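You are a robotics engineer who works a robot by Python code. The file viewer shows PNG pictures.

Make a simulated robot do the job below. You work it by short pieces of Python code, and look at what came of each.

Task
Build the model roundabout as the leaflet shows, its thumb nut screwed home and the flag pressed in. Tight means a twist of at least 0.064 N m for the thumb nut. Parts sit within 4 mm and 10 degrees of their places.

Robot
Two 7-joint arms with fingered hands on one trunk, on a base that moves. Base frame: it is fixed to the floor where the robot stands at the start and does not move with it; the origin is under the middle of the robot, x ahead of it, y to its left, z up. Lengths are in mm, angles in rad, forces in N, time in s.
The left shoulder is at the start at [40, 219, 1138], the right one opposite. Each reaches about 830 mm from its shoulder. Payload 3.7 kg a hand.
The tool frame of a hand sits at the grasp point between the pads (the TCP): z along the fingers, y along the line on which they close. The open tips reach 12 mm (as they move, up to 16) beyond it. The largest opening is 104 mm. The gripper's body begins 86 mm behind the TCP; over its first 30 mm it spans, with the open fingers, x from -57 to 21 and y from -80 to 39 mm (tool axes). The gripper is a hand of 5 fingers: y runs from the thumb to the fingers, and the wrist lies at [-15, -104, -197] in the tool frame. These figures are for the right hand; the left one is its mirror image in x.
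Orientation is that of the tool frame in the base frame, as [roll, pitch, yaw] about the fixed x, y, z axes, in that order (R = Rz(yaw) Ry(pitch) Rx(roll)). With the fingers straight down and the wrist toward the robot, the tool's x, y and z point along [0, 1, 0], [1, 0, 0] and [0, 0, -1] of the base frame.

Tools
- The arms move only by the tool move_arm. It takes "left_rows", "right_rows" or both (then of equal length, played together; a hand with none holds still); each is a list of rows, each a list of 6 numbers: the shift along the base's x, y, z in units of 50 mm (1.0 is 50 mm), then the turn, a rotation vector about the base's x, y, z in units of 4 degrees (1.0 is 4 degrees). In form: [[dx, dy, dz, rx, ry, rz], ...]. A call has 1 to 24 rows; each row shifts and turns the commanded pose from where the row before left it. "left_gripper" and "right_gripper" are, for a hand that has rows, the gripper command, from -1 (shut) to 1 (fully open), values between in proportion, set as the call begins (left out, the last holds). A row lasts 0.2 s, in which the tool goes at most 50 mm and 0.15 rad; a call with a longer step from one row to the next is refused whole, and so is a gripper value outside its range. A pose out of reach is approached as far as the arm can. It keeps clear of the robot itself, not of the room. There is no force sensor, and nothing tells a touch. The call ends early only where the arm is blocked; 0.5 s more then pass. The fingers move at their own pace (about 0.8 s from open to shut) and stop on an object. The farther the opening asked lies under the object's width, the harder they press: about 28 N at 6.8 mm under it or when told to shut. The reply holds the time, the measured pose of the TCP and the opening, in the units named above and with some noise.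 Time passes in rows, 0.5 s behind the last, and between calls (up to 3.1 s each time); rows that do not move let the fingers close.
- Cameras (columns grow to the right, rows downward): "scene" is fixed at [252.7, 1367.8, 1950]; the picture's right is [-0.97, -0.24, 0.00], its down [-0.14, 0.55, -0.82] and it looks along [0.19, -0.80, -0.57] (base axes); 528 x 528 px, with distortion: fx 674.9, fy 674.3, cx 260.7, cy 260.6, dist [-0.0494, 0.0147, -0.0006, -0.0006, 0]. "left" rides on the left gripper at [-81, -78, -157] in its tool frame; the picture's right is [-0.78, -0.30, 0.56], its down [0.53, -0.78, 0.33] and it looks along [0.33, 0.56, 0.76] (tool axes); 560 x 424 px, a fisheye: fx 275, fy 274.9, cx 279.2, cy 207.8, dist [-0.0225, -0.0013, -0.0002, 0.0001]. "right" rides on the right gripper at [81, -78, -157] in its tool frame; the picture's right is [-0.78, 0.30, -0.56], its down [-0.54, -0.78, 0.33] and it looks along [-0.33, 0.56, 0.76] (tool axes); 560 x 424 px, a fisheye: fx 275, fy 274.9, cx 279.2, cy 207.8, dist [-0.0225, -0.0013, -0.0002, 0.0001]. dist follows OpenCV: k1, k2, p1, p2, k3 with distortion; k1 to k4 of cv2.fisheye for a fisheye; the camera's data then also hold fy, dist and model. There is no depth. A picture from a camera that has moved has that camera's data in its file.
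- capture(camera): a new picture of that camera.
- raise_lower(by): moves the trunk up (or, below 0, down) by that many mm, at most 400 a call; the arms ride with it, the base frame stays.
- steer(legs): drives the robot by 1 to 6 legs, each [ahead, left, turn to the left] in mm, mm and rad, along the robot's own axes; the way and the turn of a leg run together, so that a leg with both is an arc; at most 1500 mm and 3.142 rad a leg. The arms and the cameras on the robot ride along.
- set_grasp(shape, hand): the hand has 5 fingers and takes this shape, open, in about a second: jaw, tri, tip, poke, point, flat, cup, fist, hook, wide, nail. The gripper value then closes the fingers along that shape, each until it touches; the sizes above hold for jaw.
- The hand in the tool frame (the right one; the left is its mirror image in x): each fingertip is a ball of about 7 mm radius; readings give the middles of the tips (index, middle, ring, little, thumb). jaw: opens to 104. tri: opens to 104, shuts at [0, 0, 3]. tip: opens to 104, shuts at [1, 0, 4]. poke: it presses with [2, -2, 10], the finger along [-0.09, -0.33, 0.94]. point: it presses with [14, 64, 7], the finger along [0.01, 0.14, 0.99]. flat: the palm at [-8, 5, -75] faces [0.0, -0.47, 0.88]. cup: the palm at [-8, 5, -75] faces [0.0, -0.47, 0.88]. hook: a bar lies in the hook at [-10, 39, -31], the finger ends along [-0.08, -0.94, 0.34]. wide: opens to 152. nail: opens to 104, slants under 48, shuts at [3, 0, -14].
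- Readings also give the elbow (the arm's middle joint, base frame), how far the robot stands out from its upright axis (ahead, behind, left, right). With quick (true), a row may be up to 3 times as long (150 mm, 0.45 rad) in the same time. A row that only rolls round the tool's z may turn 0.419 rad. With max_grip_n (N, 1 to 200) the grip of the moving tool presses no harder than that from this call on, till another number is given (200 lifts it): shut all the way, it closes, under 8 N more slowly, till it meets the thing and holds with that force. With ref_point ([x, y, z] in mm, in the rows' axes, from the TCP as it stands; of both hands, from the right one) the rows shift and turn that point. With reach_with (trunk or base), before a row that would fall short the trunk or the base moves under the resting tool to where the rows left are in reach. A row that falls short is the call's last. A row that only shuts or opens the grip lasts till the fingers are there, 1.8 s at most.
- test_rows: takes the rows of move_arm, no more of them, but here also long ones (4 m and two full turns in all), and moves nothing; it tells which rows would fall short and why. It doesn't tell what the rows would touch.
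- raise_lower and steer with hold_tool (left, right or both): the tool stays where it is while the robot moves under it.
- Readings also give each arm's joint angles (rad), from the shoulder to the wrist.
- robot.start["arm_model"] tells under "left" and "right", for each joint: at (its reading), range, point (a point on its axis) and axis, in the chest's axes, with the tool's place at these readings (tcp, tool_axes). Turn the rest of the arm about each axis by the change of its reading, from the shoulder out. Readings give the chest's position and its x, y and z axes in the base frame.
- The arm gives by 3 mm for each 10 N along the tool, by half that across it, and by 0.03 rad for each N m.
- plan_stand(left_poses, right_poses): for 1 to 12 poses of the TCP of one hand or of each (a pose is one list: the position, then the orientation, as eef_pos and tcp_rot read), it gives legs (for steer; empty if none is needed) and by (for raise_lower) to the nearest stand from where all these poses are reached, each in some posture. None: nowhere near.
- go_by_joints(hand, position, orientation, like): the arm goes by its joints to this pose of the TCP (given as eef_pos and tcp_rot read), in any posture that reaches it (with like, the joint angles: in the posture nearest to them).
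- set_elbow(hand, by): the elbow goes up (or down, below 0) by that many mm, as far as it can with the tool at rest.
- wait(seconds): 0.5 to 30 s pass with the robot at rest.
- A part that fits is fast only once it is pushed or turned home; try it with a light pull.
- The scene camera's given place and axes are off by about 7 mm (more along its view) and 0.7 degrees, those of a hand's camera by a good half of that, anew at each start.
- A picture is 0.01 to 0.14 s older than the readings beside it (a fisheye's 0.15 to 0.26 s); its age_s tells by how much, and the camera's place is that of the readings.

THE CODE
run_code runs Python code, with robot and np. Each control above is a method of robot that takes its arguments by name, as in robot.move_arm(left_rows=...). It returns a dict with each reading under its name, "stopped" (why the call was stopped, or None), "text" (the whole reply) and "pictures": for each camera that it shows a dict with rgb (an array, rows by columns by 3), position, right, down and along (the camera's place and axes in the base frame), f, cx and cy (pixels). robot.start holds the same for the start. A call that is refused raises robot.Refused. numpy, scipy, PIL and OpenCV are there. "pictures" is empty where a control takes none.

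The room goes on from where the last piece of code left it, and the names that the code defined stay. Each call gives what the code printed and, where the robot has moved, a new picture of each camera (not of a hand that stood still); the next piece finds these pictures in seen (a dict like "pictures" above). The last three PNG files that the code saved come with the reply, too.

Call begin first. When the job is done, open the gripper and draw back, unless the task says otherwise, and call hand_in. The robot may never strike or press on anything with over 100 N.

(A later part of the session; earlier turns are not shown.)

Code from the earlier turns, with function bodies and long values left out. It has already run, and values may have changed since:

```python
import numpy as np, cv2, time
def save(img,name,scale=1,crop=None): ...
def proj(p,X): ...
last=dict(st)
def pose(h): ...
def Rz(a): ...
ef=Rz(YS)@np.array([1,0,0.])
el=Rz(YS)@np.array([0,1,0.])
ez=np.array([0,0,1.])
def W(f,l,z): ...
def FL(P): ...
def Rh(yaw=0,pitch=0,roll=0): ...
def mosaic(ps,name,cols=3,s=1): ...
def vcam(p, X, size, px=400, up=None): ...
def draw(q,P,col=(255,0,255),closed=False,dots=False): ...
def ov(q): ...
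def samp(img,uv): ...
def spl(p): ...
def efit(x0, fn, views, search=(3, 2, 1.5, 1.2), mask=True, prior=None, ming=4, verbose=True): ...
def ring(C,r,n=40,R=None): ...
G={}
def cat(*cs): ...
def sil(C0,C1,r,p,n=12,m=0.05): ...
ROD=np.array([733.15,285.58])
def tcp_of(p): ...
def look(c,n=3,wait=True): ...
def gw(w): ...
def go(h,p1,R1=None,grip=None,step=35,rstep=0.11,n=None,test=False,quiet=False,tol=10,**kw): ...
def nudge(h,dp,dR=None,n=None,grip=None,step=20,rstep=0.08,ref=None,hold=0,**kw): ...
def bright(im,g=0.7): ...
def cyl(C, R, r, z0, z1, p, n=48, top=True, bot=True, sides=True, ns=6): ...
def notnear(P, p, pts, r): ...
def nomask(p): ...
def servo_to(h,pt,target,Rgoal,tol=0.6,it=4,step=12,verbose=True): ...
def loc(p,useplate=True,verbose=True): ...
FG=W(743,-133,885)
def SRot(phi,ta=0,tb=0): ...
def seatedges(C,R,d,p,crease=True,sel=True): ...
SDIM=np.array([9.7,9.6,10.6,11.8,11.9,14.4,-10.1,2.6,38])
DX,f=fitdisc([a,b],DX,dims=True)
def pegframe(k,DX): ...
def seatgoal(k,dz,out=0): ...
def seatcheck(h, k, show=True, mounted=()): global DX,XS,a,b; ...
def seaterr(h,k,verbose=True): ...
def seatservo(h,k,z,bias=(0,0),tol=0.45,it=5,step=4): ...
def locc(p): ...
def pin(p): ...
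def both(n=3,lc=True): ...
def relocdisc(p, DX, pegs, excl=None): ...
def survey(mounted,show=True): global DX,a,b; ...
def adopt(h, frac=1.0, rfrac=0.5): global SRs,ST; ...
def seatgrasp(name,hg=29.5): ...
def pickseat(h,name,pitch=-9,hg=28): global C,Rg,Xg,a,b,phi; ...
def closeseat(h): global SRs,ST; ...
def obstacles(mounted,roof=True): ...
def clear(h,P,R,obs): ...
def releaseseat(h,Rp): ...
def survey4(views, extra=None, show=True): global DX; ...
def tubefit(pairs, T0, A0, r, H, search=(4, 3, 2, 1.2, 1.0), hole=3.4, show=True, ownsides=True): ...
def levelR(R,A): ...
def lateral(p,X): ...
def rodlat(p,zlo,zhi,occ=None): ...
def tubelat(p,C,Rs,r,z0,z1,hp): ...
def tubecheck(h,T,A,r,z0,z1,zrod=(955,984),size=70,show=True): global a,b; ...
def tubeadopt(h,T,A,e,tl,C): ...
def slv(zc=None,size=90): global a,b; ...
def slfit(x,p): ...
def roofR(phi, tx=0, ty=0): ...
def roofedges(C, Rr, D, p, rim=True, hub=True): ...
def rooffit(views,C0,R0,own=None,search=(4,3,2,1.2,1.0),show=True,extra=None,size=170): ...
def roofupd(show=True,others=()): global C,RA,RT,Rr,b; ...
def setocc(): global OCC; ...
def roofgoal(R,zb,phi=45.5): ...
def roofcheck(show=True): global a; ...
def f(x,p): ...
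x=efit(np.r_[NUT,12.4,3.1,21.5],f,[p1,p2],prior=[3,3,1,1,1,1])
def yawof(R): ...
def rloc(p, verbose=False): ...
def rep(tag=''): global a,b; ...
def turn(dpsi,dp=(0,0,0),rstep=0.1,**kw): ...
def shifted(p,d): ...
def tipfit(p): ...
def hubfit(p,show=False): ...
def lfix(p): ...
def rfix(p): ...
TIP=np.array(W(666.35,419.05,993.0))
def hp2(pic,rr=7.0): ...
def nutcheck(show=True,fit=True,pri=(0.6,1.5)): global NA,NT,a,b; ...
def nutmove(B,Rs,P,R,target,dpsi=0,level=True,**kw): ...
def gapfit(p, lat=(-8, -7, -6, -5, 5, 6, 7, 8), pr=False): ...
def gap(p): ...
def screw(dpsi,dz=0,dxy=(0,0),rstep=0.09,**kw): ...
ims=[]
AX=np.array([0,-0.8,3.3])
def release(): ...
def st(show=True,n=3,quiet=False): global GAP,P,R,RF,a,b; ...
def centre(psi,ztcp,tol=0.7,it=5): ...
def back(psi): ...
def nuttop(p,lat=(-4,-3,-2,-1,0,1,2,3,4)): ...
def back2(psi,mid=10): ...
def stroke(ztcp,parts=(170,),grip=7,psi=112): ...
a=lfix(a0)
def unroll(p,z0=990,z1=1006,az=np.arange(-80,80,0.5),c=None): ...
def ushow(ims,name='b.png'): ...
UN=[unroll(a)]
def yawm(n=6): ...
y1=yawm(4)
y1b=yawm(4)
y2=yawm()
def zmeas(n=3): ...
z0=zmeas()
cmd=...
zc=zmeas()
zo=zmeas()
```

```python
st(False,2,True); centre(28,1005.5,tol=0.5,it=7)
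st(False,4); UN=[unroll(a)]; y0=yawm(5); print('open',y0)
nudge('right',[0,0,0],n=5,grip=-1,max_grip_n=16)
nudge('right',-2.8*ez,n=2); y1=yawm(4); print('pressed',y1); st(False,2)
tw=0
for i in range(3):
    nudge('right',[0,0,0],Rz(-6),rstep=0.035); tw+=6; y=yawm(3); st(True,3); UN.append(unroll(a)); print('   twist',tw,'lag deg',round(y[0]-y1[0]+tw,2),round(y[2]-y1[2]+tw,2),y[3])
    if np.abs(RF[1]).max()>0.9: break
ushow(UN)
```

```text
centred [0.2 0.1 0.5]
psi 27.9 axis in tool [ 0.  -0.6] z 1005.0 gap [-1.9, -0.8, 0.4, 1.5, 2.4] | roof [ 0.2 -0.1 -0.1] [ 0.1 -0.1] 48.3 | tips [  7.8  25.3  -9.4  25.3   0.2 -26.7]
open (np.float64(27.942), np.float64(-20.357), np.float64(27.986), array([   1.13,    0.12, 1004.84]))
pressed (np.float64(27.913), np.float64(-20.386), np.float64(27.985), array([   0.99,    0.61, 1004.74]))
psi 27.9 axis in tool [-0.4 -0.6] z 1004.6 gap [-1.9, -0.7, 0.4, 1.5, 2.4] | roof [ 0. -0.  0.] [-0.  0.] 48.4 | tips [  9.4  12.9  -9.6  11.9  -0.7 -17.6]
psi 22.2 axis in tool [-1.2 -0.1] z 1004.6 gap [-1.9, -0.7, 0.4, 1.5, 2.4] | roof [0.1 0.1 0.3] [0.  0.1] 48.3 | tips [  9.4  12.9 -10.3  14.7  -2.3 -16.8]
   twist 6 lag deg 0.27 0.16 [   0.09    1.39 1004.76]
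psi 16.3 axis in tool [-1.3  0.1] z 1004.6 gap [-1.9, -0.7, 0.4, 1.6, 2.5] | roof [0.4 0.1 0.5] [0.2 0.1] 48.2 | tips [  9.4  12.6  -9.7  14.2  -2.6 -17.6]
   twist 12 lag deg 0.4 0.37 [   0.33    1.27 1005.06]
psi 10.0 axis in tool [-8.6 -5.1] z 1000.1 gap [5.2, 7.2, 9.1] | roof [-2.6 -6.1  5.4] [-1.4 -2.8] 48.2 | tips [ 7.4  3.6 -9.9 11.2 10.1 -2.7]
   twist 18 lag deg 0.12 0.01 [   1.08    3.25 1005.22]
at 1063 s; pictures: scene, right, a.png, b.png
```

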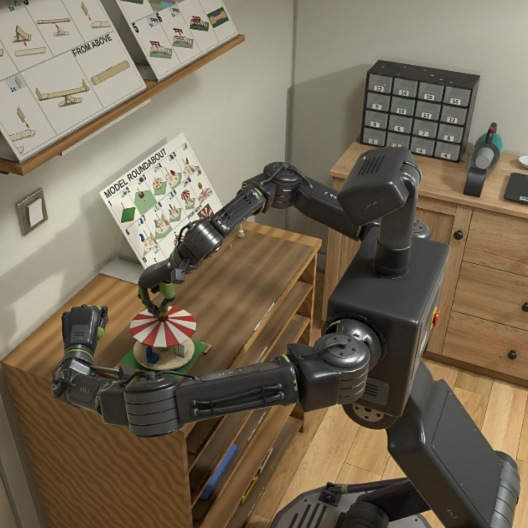

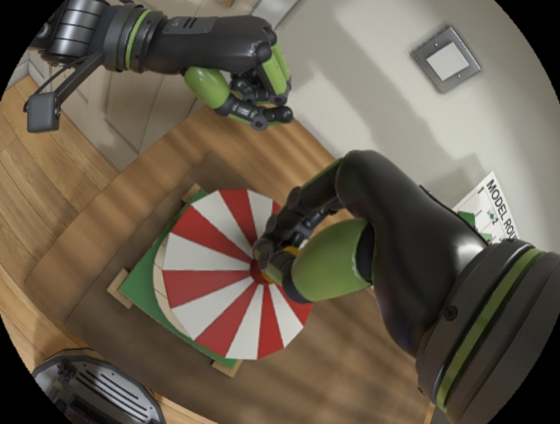

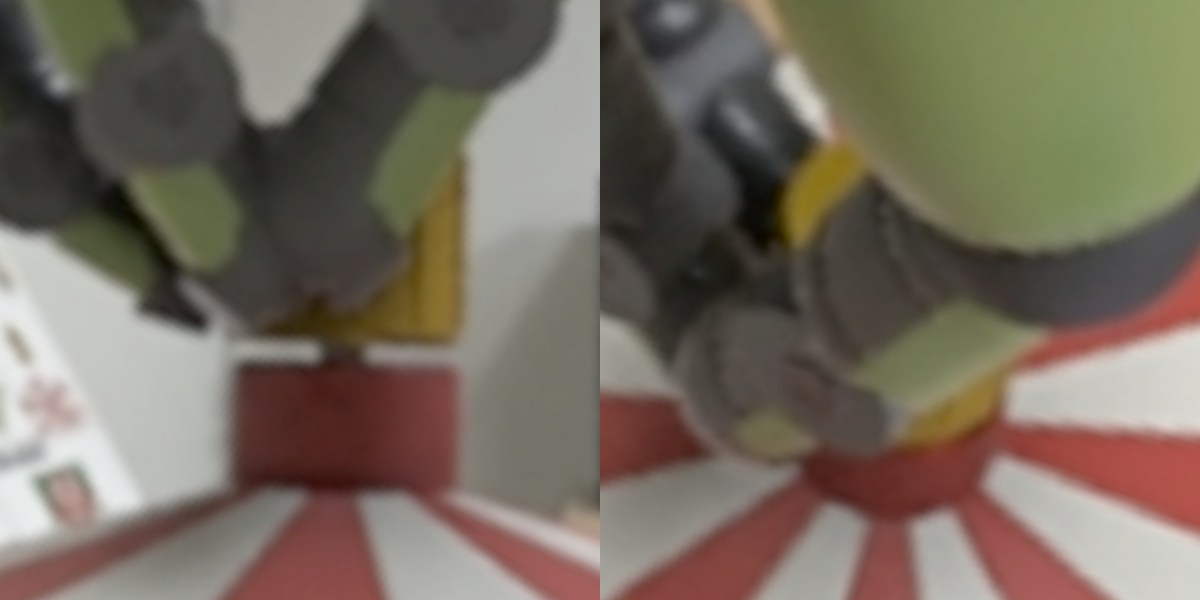

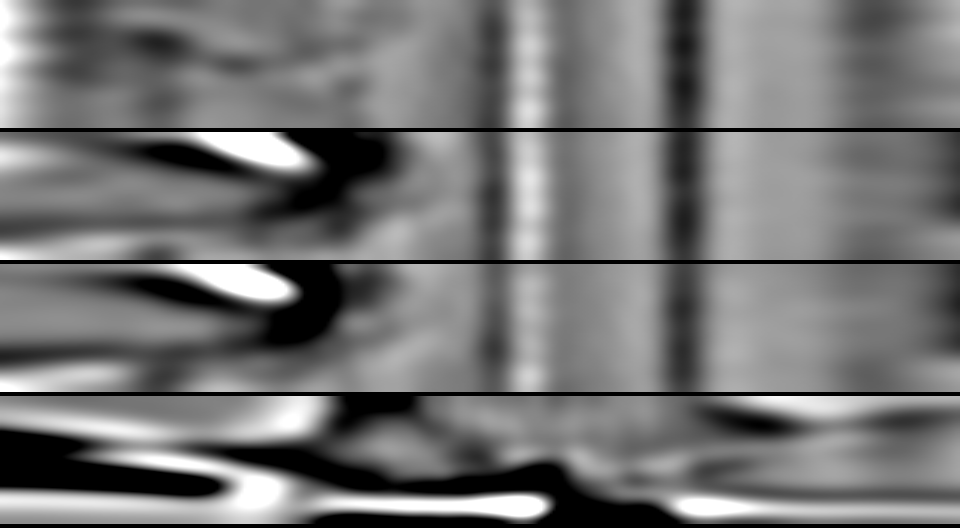

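```python
print(last['right_grip_width'])
for w in (5,12,19,26,36):
    nudge('right',[0,0,0],n=2,grip=gw(w)); st(w==36,2)
```

```text
8.6
psi 10.0 axis in tool [-8.9 -5. ] z 1000.7 gap [5.1, 7.1, 9.4] | roof [-2.4 -6.3  5.3] [-1.2 -2.8] 48.2 | tips [ 8.   4.4 -7.6 11.9  9.2 -3.9]
psi 10.2 axis in tool [-3.7 -1.1] z 1000.0 gap [5.5, 7.1] | roof [-1.1 -1.1  2.8] [0.5 1.3] 46.3 | tips [  8.8  12.3  -8.7  14.4  -1.1 -15.8]
psi 10.0 axis in tool [-2.2  0.4] z 1002.8 gap [-1.5, 0.1, 1.5] | roof [ 0.4 -0.5  0.5] [0.1 0. ] 48.3 | tips [  9.2  15.5  -8.2  18.1  -0.9 -19.8]
psi 10.0 axis in tool [-2.   0.5] z 1002.9 gap [-1.5, 0.0, 1.5] | roof [ 0.4 -0.5  0.4] [0.1 0.1] 48.3 | tips [  8.6  21.3  -8.   20.4   0.3 -22.1]
psi 10.0 axis in tool [-2.   0.6] z 1002.9 gap [-1.6, 0.1, 1.5] | roof [ 0.3 -0.5  0.4] [0.  0.2] 48.3 | tips [  8.8  26.5  -9.6  25.6   0.5 -26.8]
at 1070 s; pictures: scene, right, a.png
```

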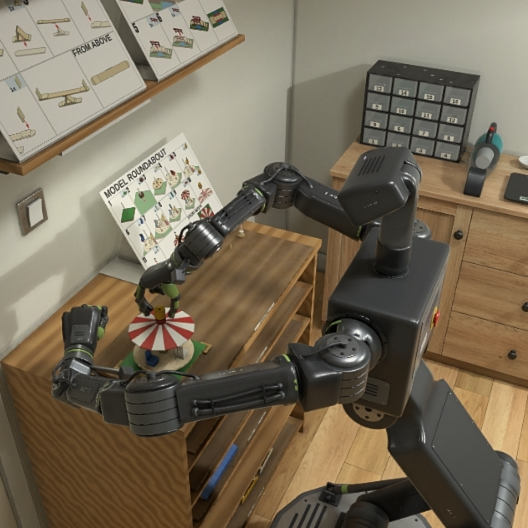

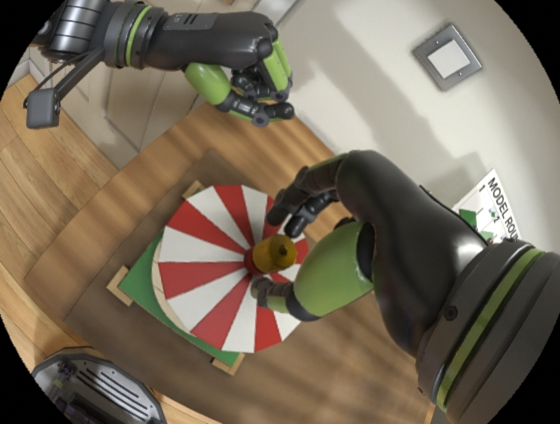

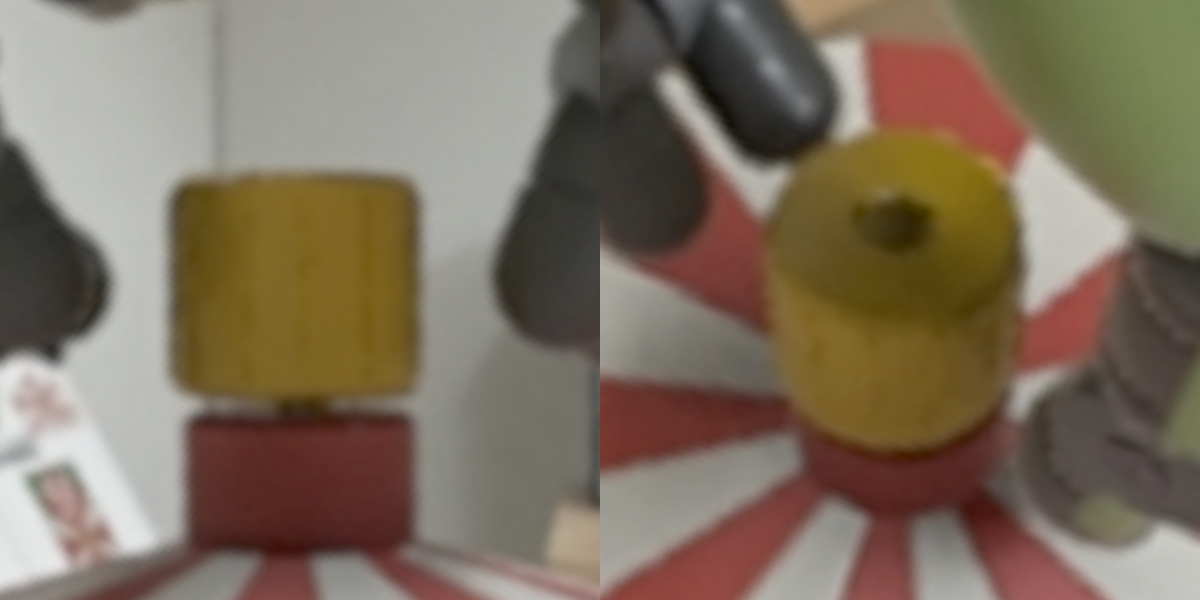

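```python
centre(28,1005.5,tol=1.0,it=3)
st(False,5); UN2=[UN[0],unroll(a)]; ushow(UN2)
go('right',np.r_[ROD,1050],Rh(35),step=10)
a=lfix(look('left',5)); b=loc(look('right',4))
print(rloc(b),nuttop(a),gap(a))
q=vcam(a,np.r_[ROD,915],150,700); q['rgb']=bright(q['rgb'])
for j in range(4):
    C_,Rs_=pegframe(j,DX); P_,T_,s=seatedges(C_,SRot(DX[3]+90*j),SDIM,a); draw(q,P_[s],(0,255,255),dots=True)
mosaic([ov(q),bright(vcam(b,np.r_[ROD,900],260,700)['rgb'])],'a.png',2)
```

```text
centred [-0.1 -0.1 -0.3]
psi 28.0 axis in tool [ 0.1 -1. ] z 1005.7 gap [-1.8, -0.9, 0.4, 1.5, 2.3] | roof [ 0.4 -0.6 -0.1] [ 0.1 -0.1] 48.4 | tips [  8.8  26.5  -9.6  25.6   0.5 -26.8]
right at [ 663.7  419.  1050.6] err [-2.1  0.3  0.6] rot err [ 0.1 -0.1  0. ] w 38.1
  loc right lm 9 edge 35 d [ 0.01 -0.11 -0.92] [0.02 0.01 0.01] -0.44 mad 0.06
(array([ 0.07, -0.61,  0.32]), array([ 0.14, -0.  ]), np.float64(48.31125467013022)) 24.34 [-0.8, 0.4, 1.5, 2.3]
at 1075 s; pictures: scene, right, b.png, a.png
```

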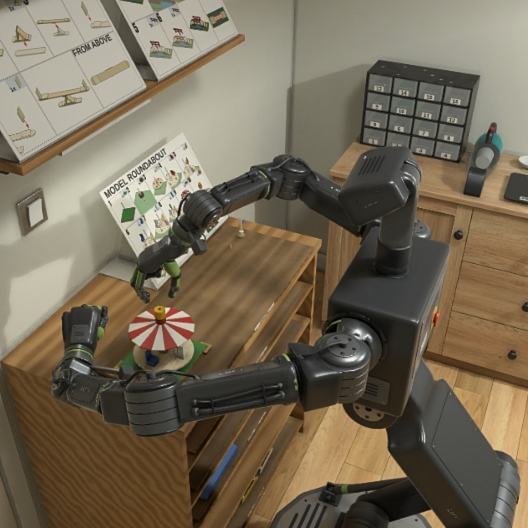

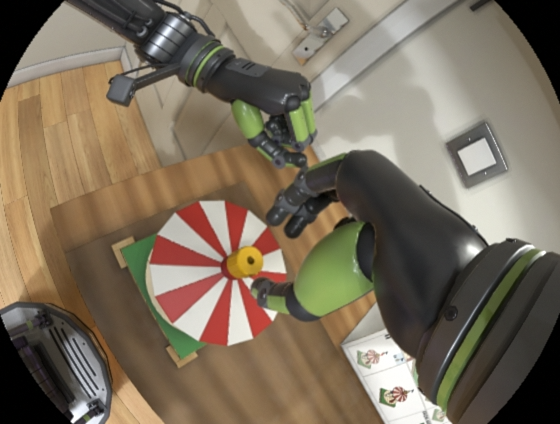

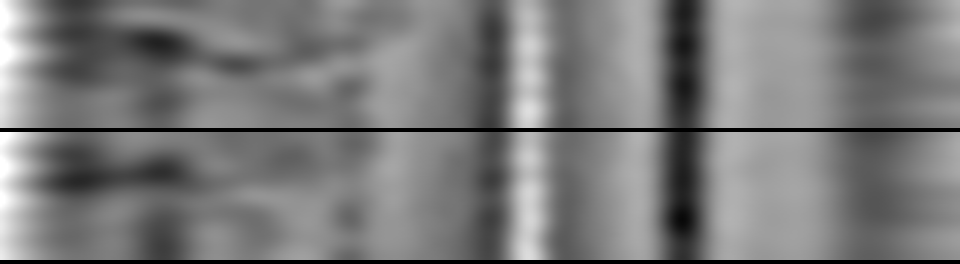

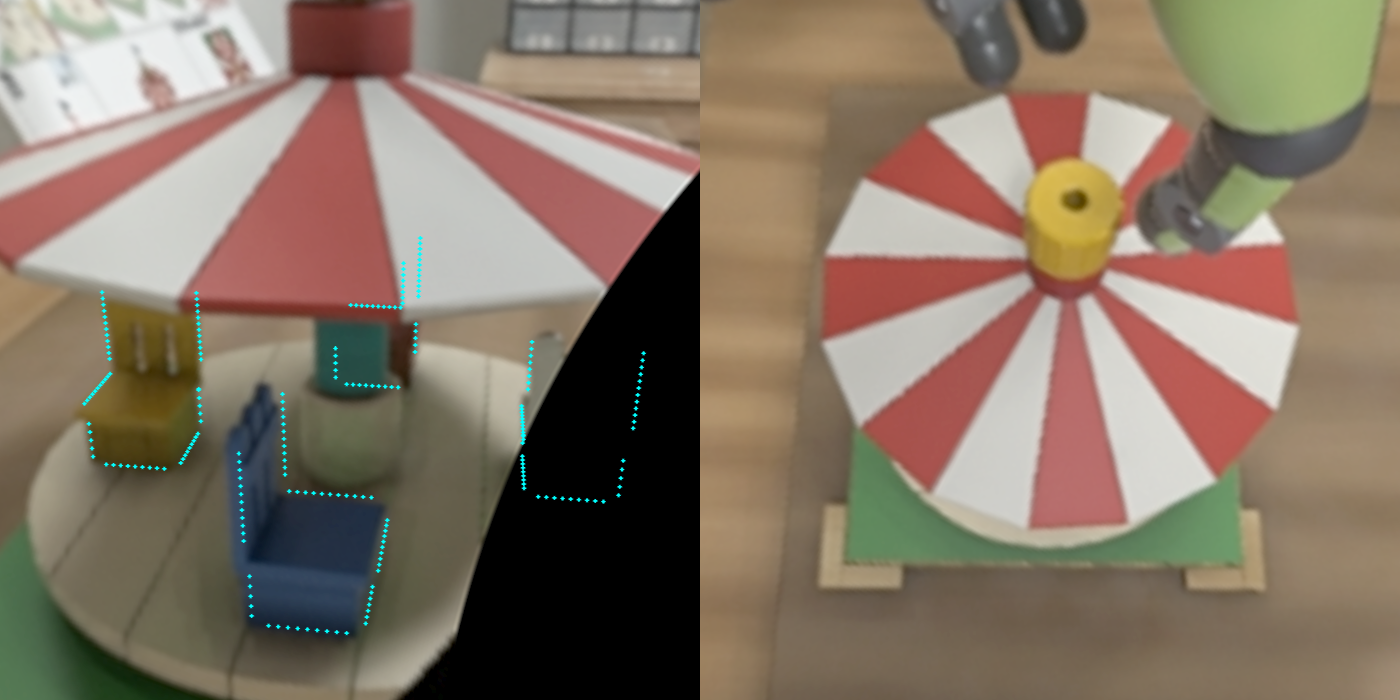

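```python
def yawn(n=6):
    v=[];w=[]
    for i in range(n):
        p=look('right',1,i==0); w.append(yawof(tcp_of(p)[1])); 
        p=loc(p,verbose=False); d,l_,ph=rloc(p); v.append(yawof(tcp_of(p)[1])-ph)
    return np.array([np.mean(v),np.std(v)/n**.5,np.mean(w),np.std(w)/n**.5]).round(3)
TIP=TIP-0.3*el
go('right',np.r_[TIP[:2],1005.5]-np.r_[(Rh(28)@AX)[:2],0],Rh(28),step=10); st(False,2,True)
centre(28,1005.5,tol=0.5,it=7)
nudge('right',[0,0,0],n=5,grip=-1,max_grip_n=16)
nudge('right',-2.8*ez,n=2); ya=yawn(3)
nudge('right',[0,0,0],Rz(-9),rstep=0.035); yb=yawn(5); print(last['right_fingertips'])
nudge('right',[0,0,0],n=3,grip=gw(36)); yc=yawn(5); st(False,4)
print(ya,yb,yc,sep='\n'); print('lag',(yb-ya)[[0,2]]+9,'spring-back',(yb-yc)[[0,2]],'N m',np.radians((yb-yc)[[0,2]])/0.03)
UN2.append(unroll(a)); ushow(UN2)
```

```text
right at [ 670.1  419.8 1003.8] err [ 3.1  0.1 -1.7] rot err [-0.1  0.2  0.2] w 38.1
 centred [-0.4  0.1 -0.6]
[[9.4, 14.1, 3.9], [-8.0, 13.8, 4.1], [-25.4, -4.3, -66.0], [-36.4, -5.2, -69.5], [-1.9, -17.8, 2.8]]
psi 19.3 axis in tool [ 0.9 -1. ] z 1002.4 gap [-1.1, 0.4, 1.5, 2.3] | roof [ 0.3 -0.3  0.6] [0.2 0.1] 48.3 | tips [  8.8  26.3  -8.3  27.4  -0.6 -26.3]
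[-19.95   0.01  28.38   0.  ]
[-28.78   0.01  19.53   0.  ]
[-28.97   0.01  19.33   0.  ]
lag [0.17 0.15] spring-back [0.19 0.2 ] N m [0.11 0.12]
at 1088 s; pictures: scene, right, b.png
```

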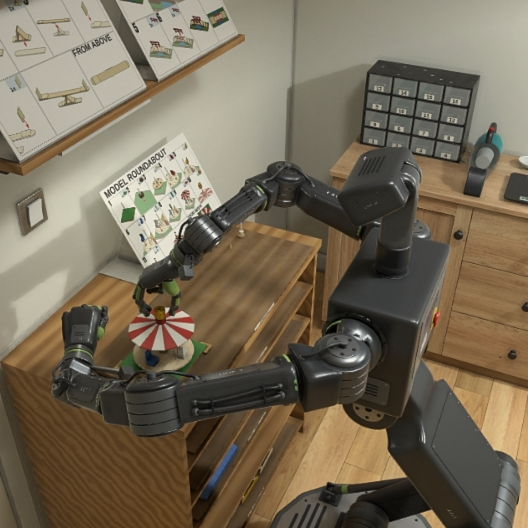

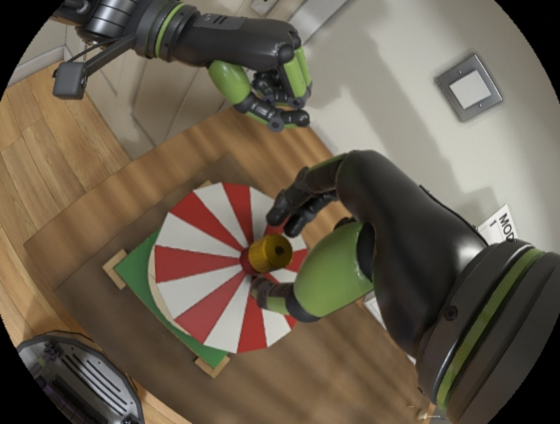

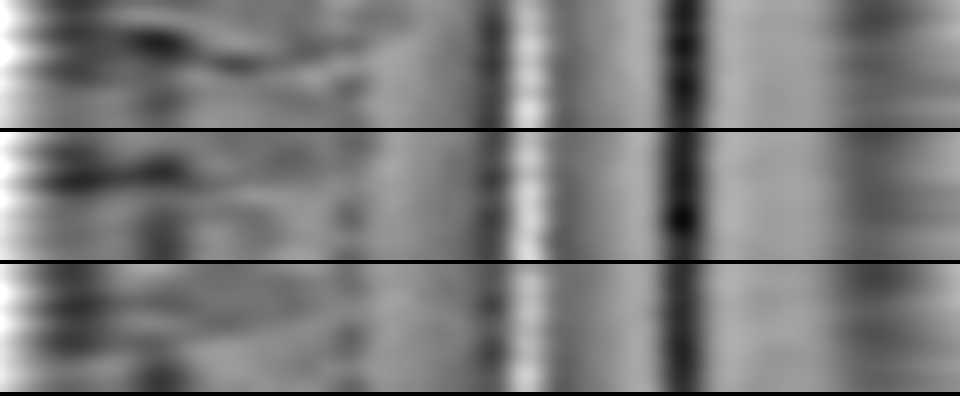

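```python
nudge('right',55*ez,step=10)
print(FG)
FLG=np.array(W(735.4,-134.5,876))
go('right',np.r_[FLG[:2],1060]-40*ef+60*el,Rh(30))
fv=[loc(look('right',4))]
go('right',np.r_[FLG[:2],950]+35*ef+20*el,Rh(0,-15))
fv.append(loc(look('right',5)))
mosaic([bright(vcam(p,FLG+[0,0,12],90,700)['rgb']) for p in fv],'a.png',2)
```

```text
[ 704.45 -271.1   885.  ]
right at [ 695.2  -74.9 1058.2] err [-0.3 -0.3 -1.8] rot err [ 0.4  0.  -0.5] w 39.4
  loc right lm 40 edge 0 d [0.05 0.9  0.18] [ 0.04 -0.01  0.03] -0.36 mad 0.03
right at [ 773.1 -114.2  949.7] err [ 2.8 -0.2 -0.3] rot err [0.2 0.4 0.5] w 39.4
  loc right lm 35 edge 0 d [ 0.29  0.75 -0.07] [ 0.   -0.01  0.02] -0.36 mad 0.04
at 1096 s; pictures: scene, right, a.png
```

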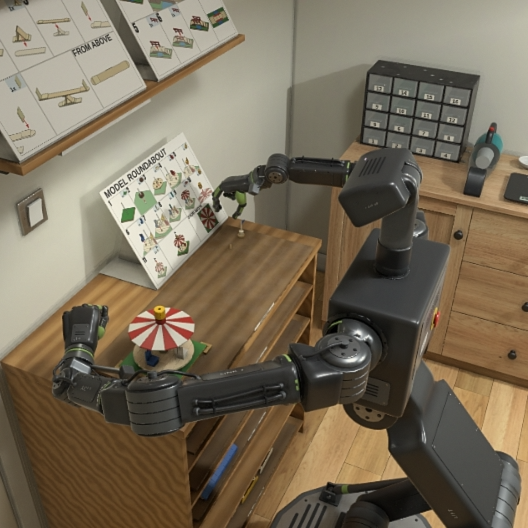

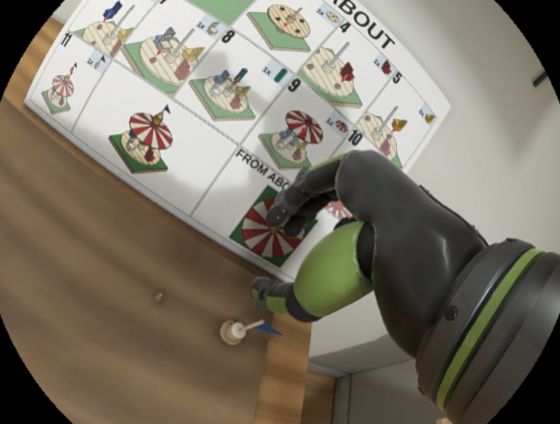

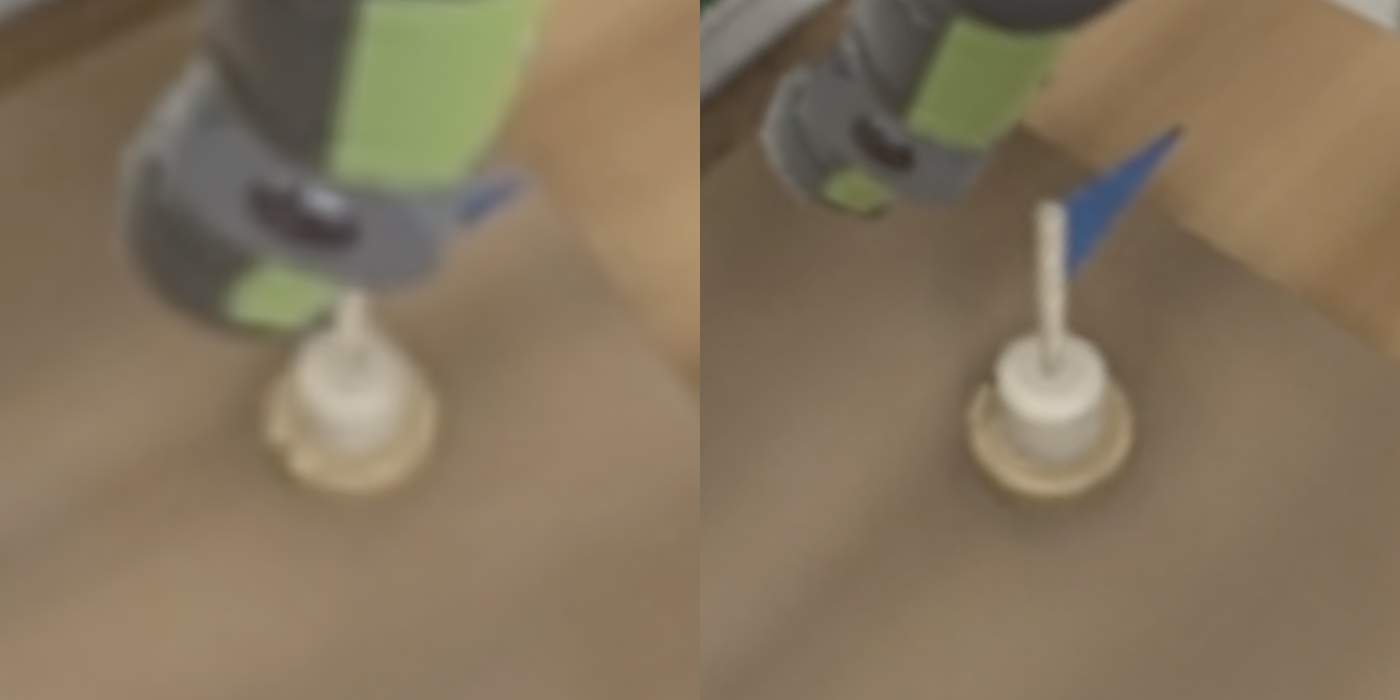

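```python
print(FL(G['sleeve'][:3]))
go('right',np.r_[FLG[:2],950]+20*ef+35*el,Rh(45,-25))
fv.append(loc(look('right',5)))
go('right',np.r_[FLG[:2],945]+0*ef+30*el,Rh(80,-15))
fv.append(loc(look('right',5)))
def f(x,p):
    C_=x[:3]
    P1,T1,s1=cyl(C_,np.eye(3),x[3],-x[4],-0.5,p,32)
    s1&=notnear(P1,p,[C_+[0,0,z] for z in range(0,30,2)],2.6)
    P2,T2,s2=sil(C_+[0,0,8],C_+[0,0,18],x[5],p,8,0.01)
    P3,T3,E=ring(np.r_[x[:2],x[6]],x[7],32); s3=notnear(P3,p,[C_-[0,0,z] for z in range(0,12,2)],8)
    return cat((P1,T1,s1),(P2,T2,s2),(P3,T3,s3))
x=efit(np.r_[FLG[:2],882,7,11,1.6,870,10.5],f,[nomask(p) for p in fv[1:]],search=(3,2,1.2,1),prior=[3,3,3,1,3,1,3,2]); print(FL(x[:3]),x[3:]); FX=x.copy()
ims=[]
for p in fv[1:]:
    q=vcam(p,FLG+[0,0,15],80,600); q['rgb']=bright(q['rgb']); P_,T_,s=f(x,p); draw(q,P_[s][::2],(0,255,255),dots=True); ims.append(ov(q))
mosaic(ims,'a.png',3)
```

```text
[735.21 -64.22 905.63]
right at [755.4 -99.2 949.8] err [ 0.   0.2 -0.2] rot err [ 0.3 -0.5 -0.1] w 39.4
  loc right lm 40 edge 0 d [0.01 0.67 0.48] [ 0.08 -0.01  0.02] -0.36 mad 0.04
right hand would fall short: row 4, 5, 6 (row 4: the arm is stretched; short by 2.0 mm and 0.052 rad; no clear posture reaches the last pose from here; it does with the base 100.0 mm ahead and 0.0 to the left; it does with the tool turned by [-0.175, -0.471, -0.14] rad about the base axes; with reach_with the robot looks for a place from which the rows are in reach)
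right fingertips at the last pose, as now bent (base frame): [[704.0, -214.0, 949.0], [720.0, -220.0, 949.0], [719.0, -270.0, 997.0], [728.0, -276.0, 1004.0], [694.0, -265.0, 936.0]]
Traceback (most recent call last):
  File "code182", line 4, in <module>
    go('right',np.r_[FLG[:2],945]+0*ef+30*el,Rh(80,-15))
    ~~^^^^^^^^^^^^^^^^^^^^^^^^^^^^^^^^^^^^^^^^^^^^^^^^^^
  File "code29", line 11, in go
    if 'every row is in reach' not in rr['text']: print(rr['text']); raise Short('not in reach')
                                                                     ^^^^^^^^^^^^^^^^^^^^^^^^^^^
Short: not in reach
at 1099 s; pictures: scene, right
```

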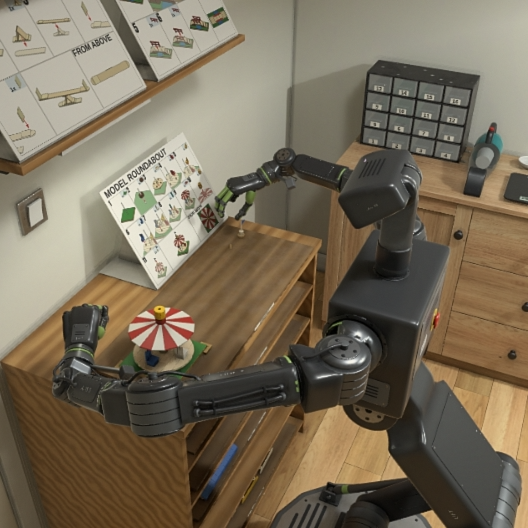

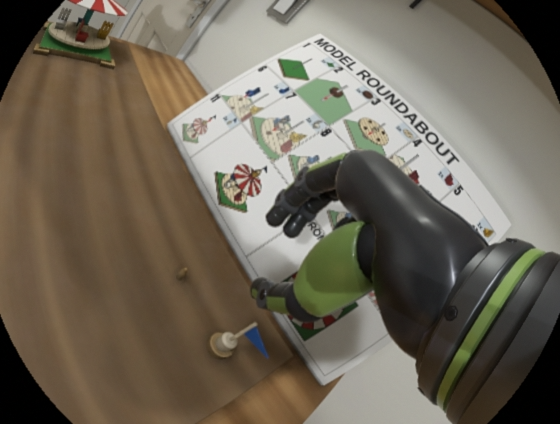

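```python
def f(x,p):
    C_=x[:3]
    P1,T1,s1=cyl(C_,np.eye(3),x[3],-x[4],-0.5,p,32)
    s1&=notnear(P1,p,[C_+[0,0,z] for z in range(0,30,2)],2.6)
    P2,T2,s2=sil(C_+[0,0,8],C_+[0,0,18],x[5],p,8,0.01)
    P3,T3,E=ring(np.r_[x[:2],x[6]],x[7],32); s3=notnear(P3,p,[C_-[0,0,z] for z in range(0,12,2)],8)
    return cat((P1,T1,s1),(P2,T2,s2),(P3,T3,s3))
x=efit(np.r_[FLG[:2],882,7,11,1.6,870,10.5],f,[nomask(p) for p in fv[1:]],search=(3,2,1.2,1),prior=[3,3,3,1,3,1,3,2]); print(FL(x[:3]),x[3:]); FX=x.copy()
ims=[]
for p in fv[1:]:
    q=vcam(p,FLG+[0,0,15],80,800); q['rgb']=bright(q['rgb']); P_,T_,s=f(x,p); draw(q,P_[s][::2],(0,255,255),dots=True); ims.append(ov(q))
    FQ=globals().setdefault('FQ',[]); FQ.append(q)
mosaic(ims,'a.png',2)
for psi in (10,20,30): go('right',FLG,Rh(psi),test=True)
```

```text
n [76, 83] mad 0.116
[ 735.42 -134.74  882.32] [  6.96  18.81   1.38 869.56  11.  ]
every row is in reach
right fingertips at the last pose, as now bent (base frame): [[724.0, -261.0, 873.0], [723.0, -278.0, 873.0], [690.0, -295.0, 932.0], [689.0, -306.0, 939.0], [671.0, -270.0, 874.0]]
every row is in reach
right fingertips at the last pose, as now bent (base frame): [[721.0, -258.0, 873.0], [724.0, -274.0, 873.0], [694.0, -296.0, 932.0], [695.0, -307.0, 939.0], [670.0, -275.0, 874.0]]
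every row is in reach
right fingertips at the last pose, as now bent (base frame): [[719.0, -253.0, 873.0], [725.0, -269.0, 873.0], [699.0, -296.0, 932.0], [702.0, -307.0, 939.0], [672.0, -279.0, 874.0]]
at 1099 s; pictures: scene, a.png
```

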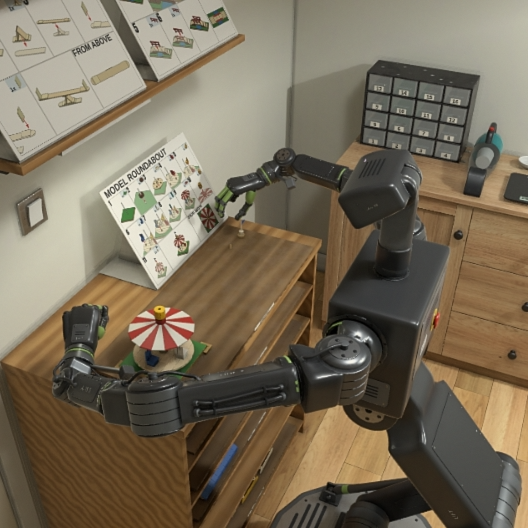

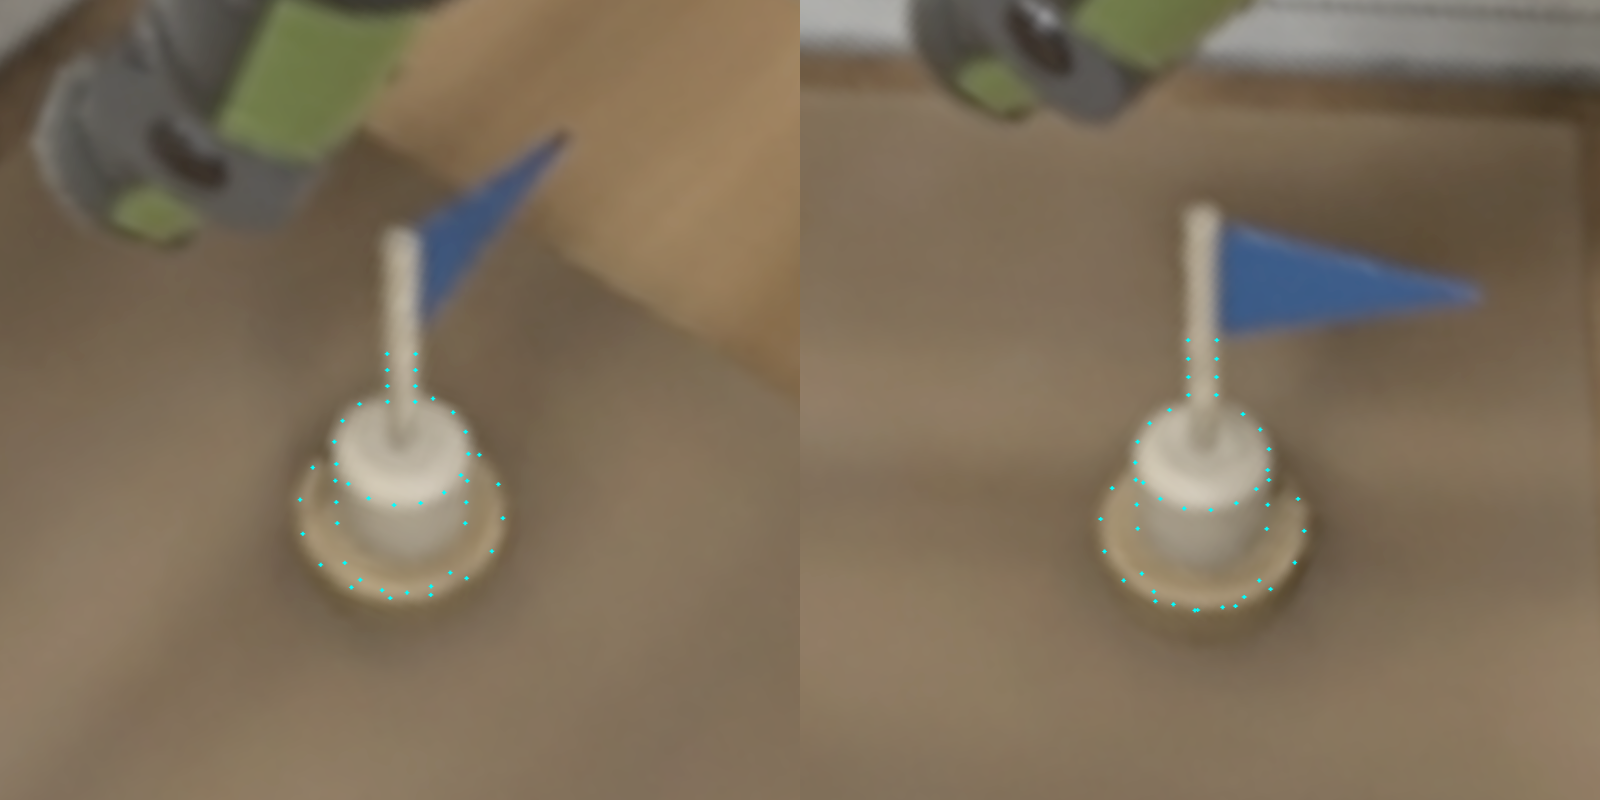

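```python
def ray(q,uv):
    d=q['along']+q['right']*(uv[0]-q['cx'])/q['f']+q['down']*(uv[1]-q['cy'])/q['fy']; return q['position'],d/np.linalg.norm(d)
def tri2(rs):
    A_=sum(np.eye(3)-np.outer(d,d) for o,d in rs); b_=sum((np.eye(3)-np.outer(d,d))@o for o,d in rs); X_=np.linalg.solve(A_,b_)
    return X_,[np.linalg.norm(np.cross(X_-o,d)).round(2) for o,d in rs]
pt,er=tri2([ray(FQ[0],(572,131)),ray(FQ[1],(688,295))]); po,er2=tri2([ray(FQ[0],(400,238)),ray(FQ[1],(403,212))])
print(FL(pt),er,FL(po),er2,'dir',np.degrees(np.arctan2((pt-po)@el,(pt-po)@ef)))
KN=FX[:3].copy(); PK=np.array([0,0.6,3.4])
nudge('right',[0,0,0],n=2,grip=gw(30))
go('right',np.r_[KN[:2],945],Rh(30))
p=servo_to('right',PK,KN+[0,0,45],Rh(30),tol=1.2,it=2)
p=servo_to('right',PK,KN+[0,0,14],Rh(30),tol=0.8,it=3,step=8)
print(last['right_fingertips'])
save(bright(vcam(p,KN+[0,0,12],90,800)['rgb']),'a.png')
```

```text
[ 735.48 -161.31  908.19] [np.float64(0.28), np.float64(0.28)] [ 735.55 -134.67  917.44] [np.float64(0.27), np.float64(0.27)] dir -90.15454976618146
right at [ 737.1 -134.1  945.1] err [1.7 0.3 0.1] rot err [-0.2  0.2  0. ] w 32.9
  servo err [ -1.19  -2.17 -14.71] 0.26
  servo err [-1.02 -0.25  1.15] 0.23
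  servo err [ -1.04  -0.16 -29.89] 0.22
  servo err [ 1.82  0.25 -1.21] 0.25
  servo err [ 0.07 -0.72 -0.61] 0.49
[[9.6, 22.7, 3.9], [-8.8, 23.1, 3.7], [-24.7, -6.7, -55.2], [-36.6, -7.7, -61.6], [-0.1, -24.2, 3.2]]
at 1108 s; pictures: scene, right, a.png
```

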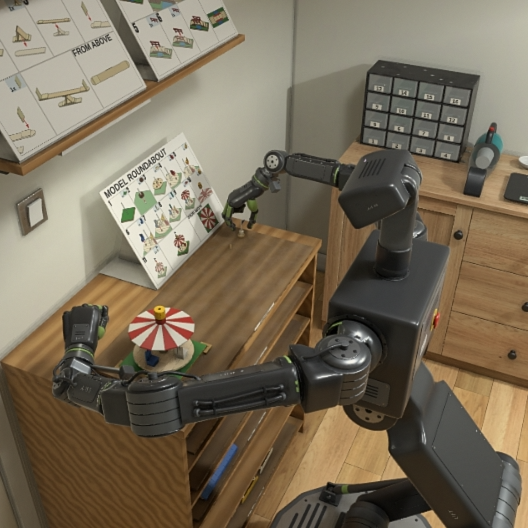

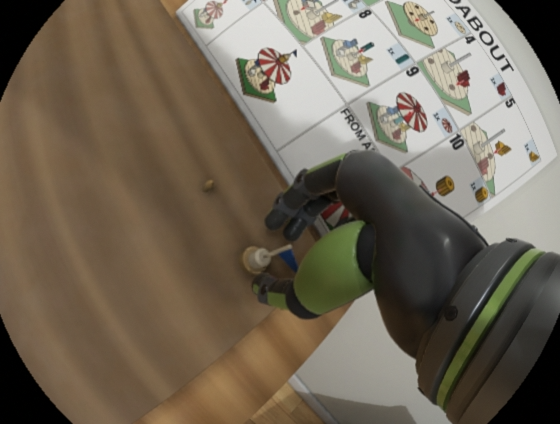

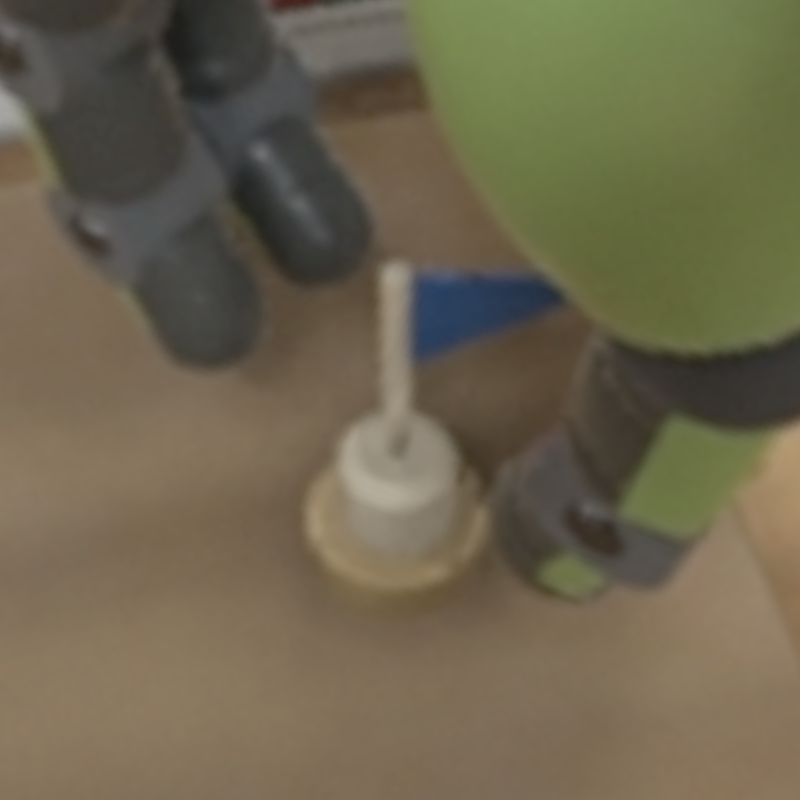

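```python
p=servo_to('right',PK,KN-[0,0,4.0],Rh(30),tol=0.5,it=6,step=5)
p5=p
nudge('right',[0,0,0],n=5,grip=-1,max_grip_n=9)
p6=loc(look('right',4)); print(last['right_fingertips'],last['right_grip_width'])
mosaic([bright(vcam(p_,KN+[0,0,10],80,700)['rgb']) for p_ in (p5,p6)],'a.png',2)
```

```text
servo err [  0.06  -0.54 -18.67] 0.48
  servo err [ 0.21 -0.2   0.17] 0.21
  loc right lm 19 edge 0 d [-0.12  0.7  -0.13] [0.07 0.01 0.01] -0.36 mad 0.06
[[8.2, 10.0, 3.9], [-9.1, 12.0, 4.0], [-24.9, -5.7, -65.1], [-37.1, -6.2, -69.6], [-0.6, -10.3, 2.1]] 7.9
at 1113 s; pictures: scene, right, a.png
```

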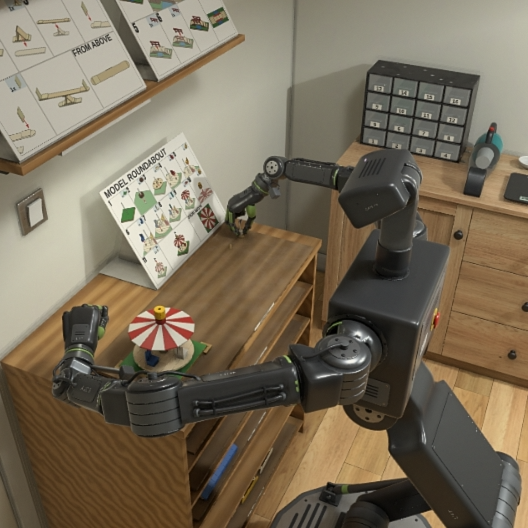

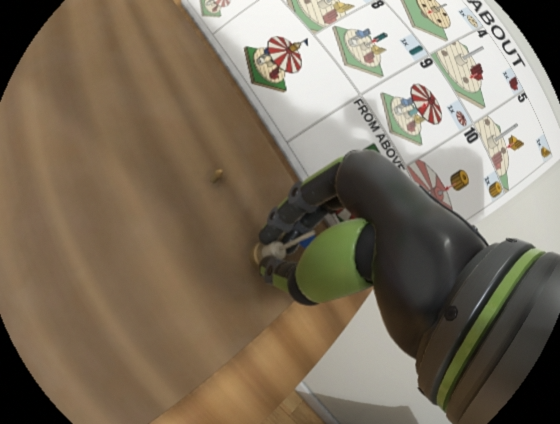

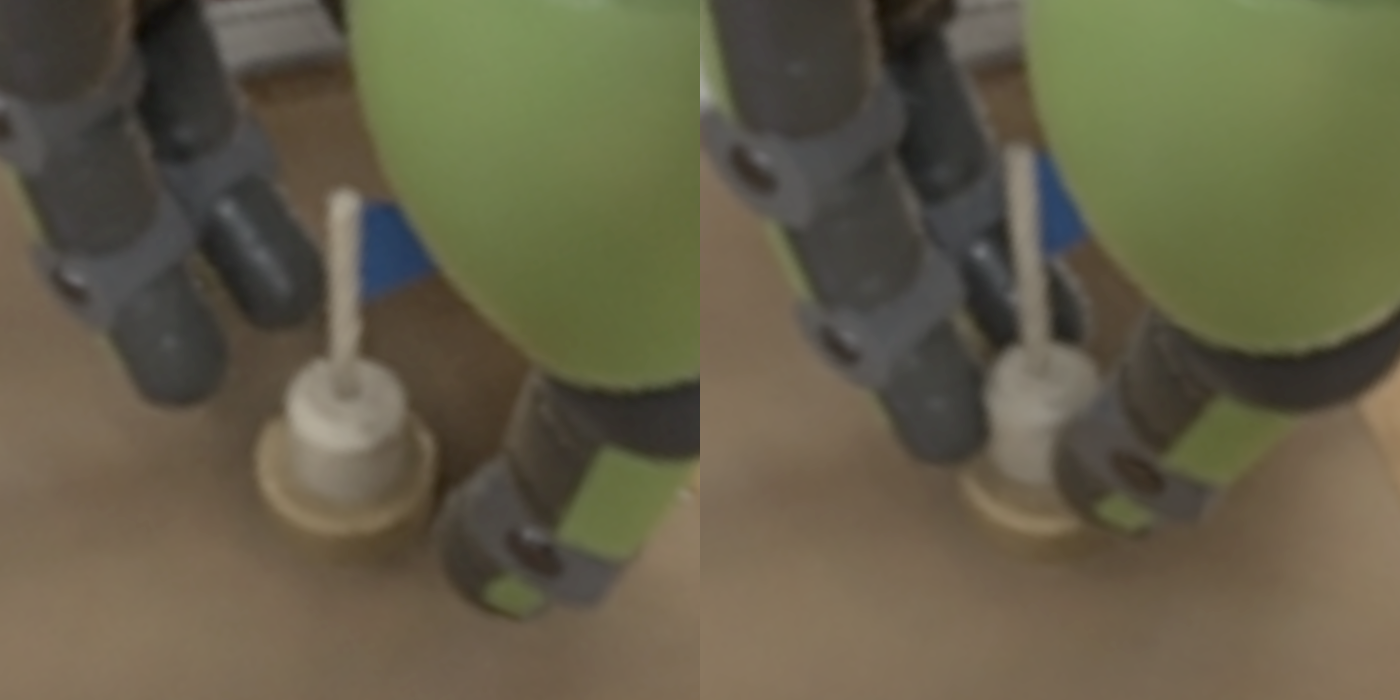

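```python
nudge('right',5*ez,step=1.7)
p7=loc(look('right',3)); print(last['right_fingertips'])
nudge('right',20*ez,step=4)
p8=loc(look('right',4)); print(last['right_fingertips'])
mosaic([bright(vcam(p_,tcp_of(p_)[0]+[0,0,0],90,700)['rgb']) for p_ in (p7,p8)],'a.png',2)
```

```text
loc right lm 19 edge 0 d [ 0.16  1.55 -0.95] [0.05 0.03 0.03] -0.36 mad 0.06
[[8.2, 10.0, 3.9], [-8.4, 10.0, 3.2], [-24.9, -5.0, -64.8], [-36.7, -5.1, -71.2], [0.2, -10.3, 2.9]]
  loc right lm 24 edge 0 d [-0.35  0.43  0.24] [ 0.05 -0.01  0.  ] -0.36 mad 0.04
[[8.1, 9.5, 3.7], [-8.4, 10.0, 3.2], [-25.3, -3.5, -64.7], [-36.7, -5.1, -71.2], [-0.1, -9.6, 3.0]]
at 1116 s; pictures: scene, right, a.png
```

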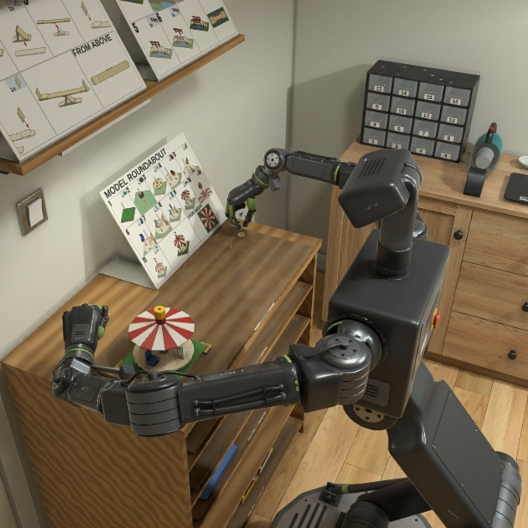

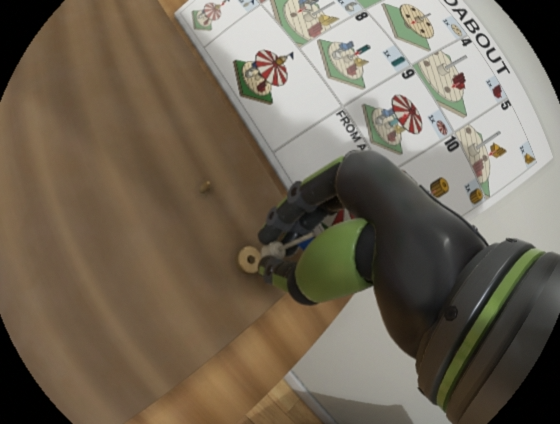

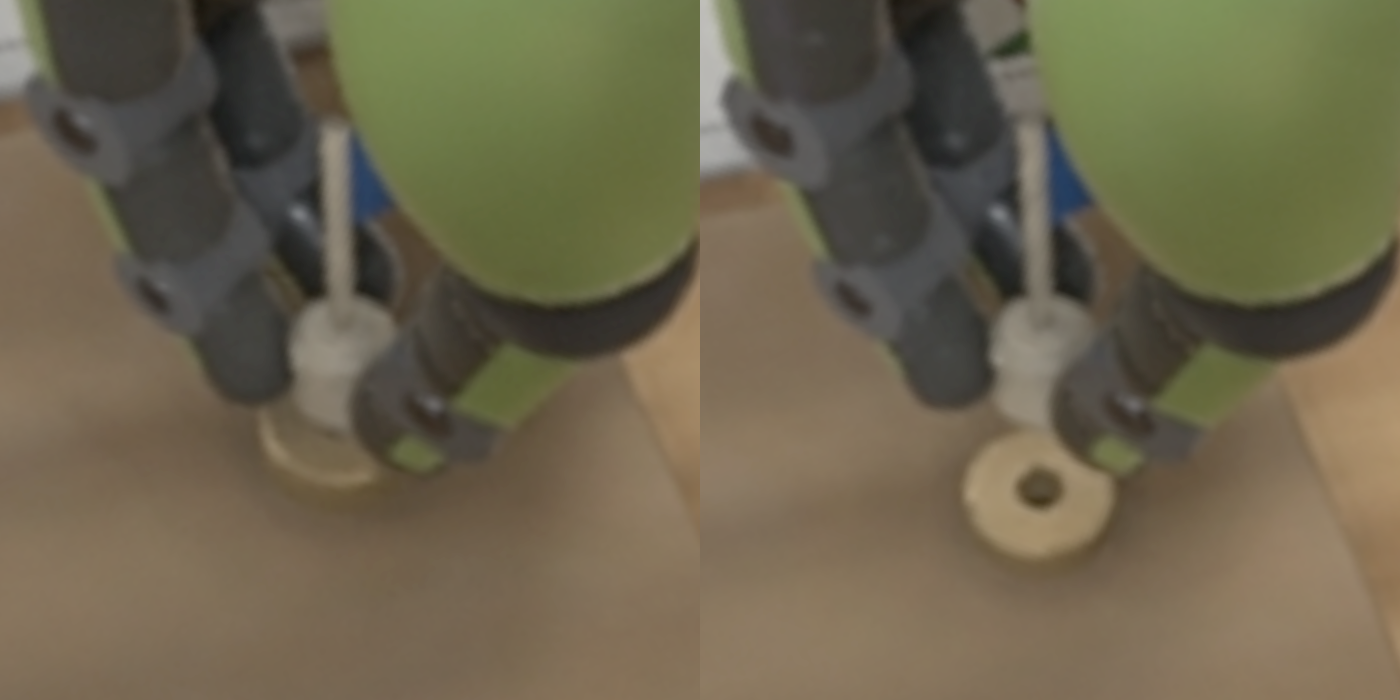

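```python
go('right',np.r_[pose('right')[0][:2],1070],step=20)
nudge('left',14*ez,step=7)
go('right',np.r_[ROD,1070],Rh(30),step=30)
go('right',np.r_[TIP[:2],1046],Rh(30),step=10)
def pair():
    a=lfix(look('left',4)); b=rfix(loc(look('right',3,False),verbose=False)); return a,b
fp=[pair()]; tipsl=[np.array(last['right_fingertips'])]
for d in (-30,-35,-15):
    nudge('right',[0,0,0],Rz(d),rstep=0.1); fp.append(pair()); tipsl.append(np.array(last['right_fingertips']))
FQ=[vcam(p[0],np.r_[ROD,1045],90,900) for p in fp]
mosaic([bright(q['rgb']) for q in FQ],'a.png',2)
```

```text
right at [ 736.4 -135.9 1071.8] err [ 1.2 -0.6  1.8] rot err [0.1 0.  0. ] w 6.9
right at [ 666.6  425.2 1072.8] err [1.9 5.9 2.8] rot err [-0.4  0.  -0.1] w 7.0
right at [ 667.   412.4 1045.2] err [-0.6 -6.4 -0.8] rot err [ 0.1  0.2 -0.1] w 7.3
at 1132 s; pictures: scene, right, left, a.png
```

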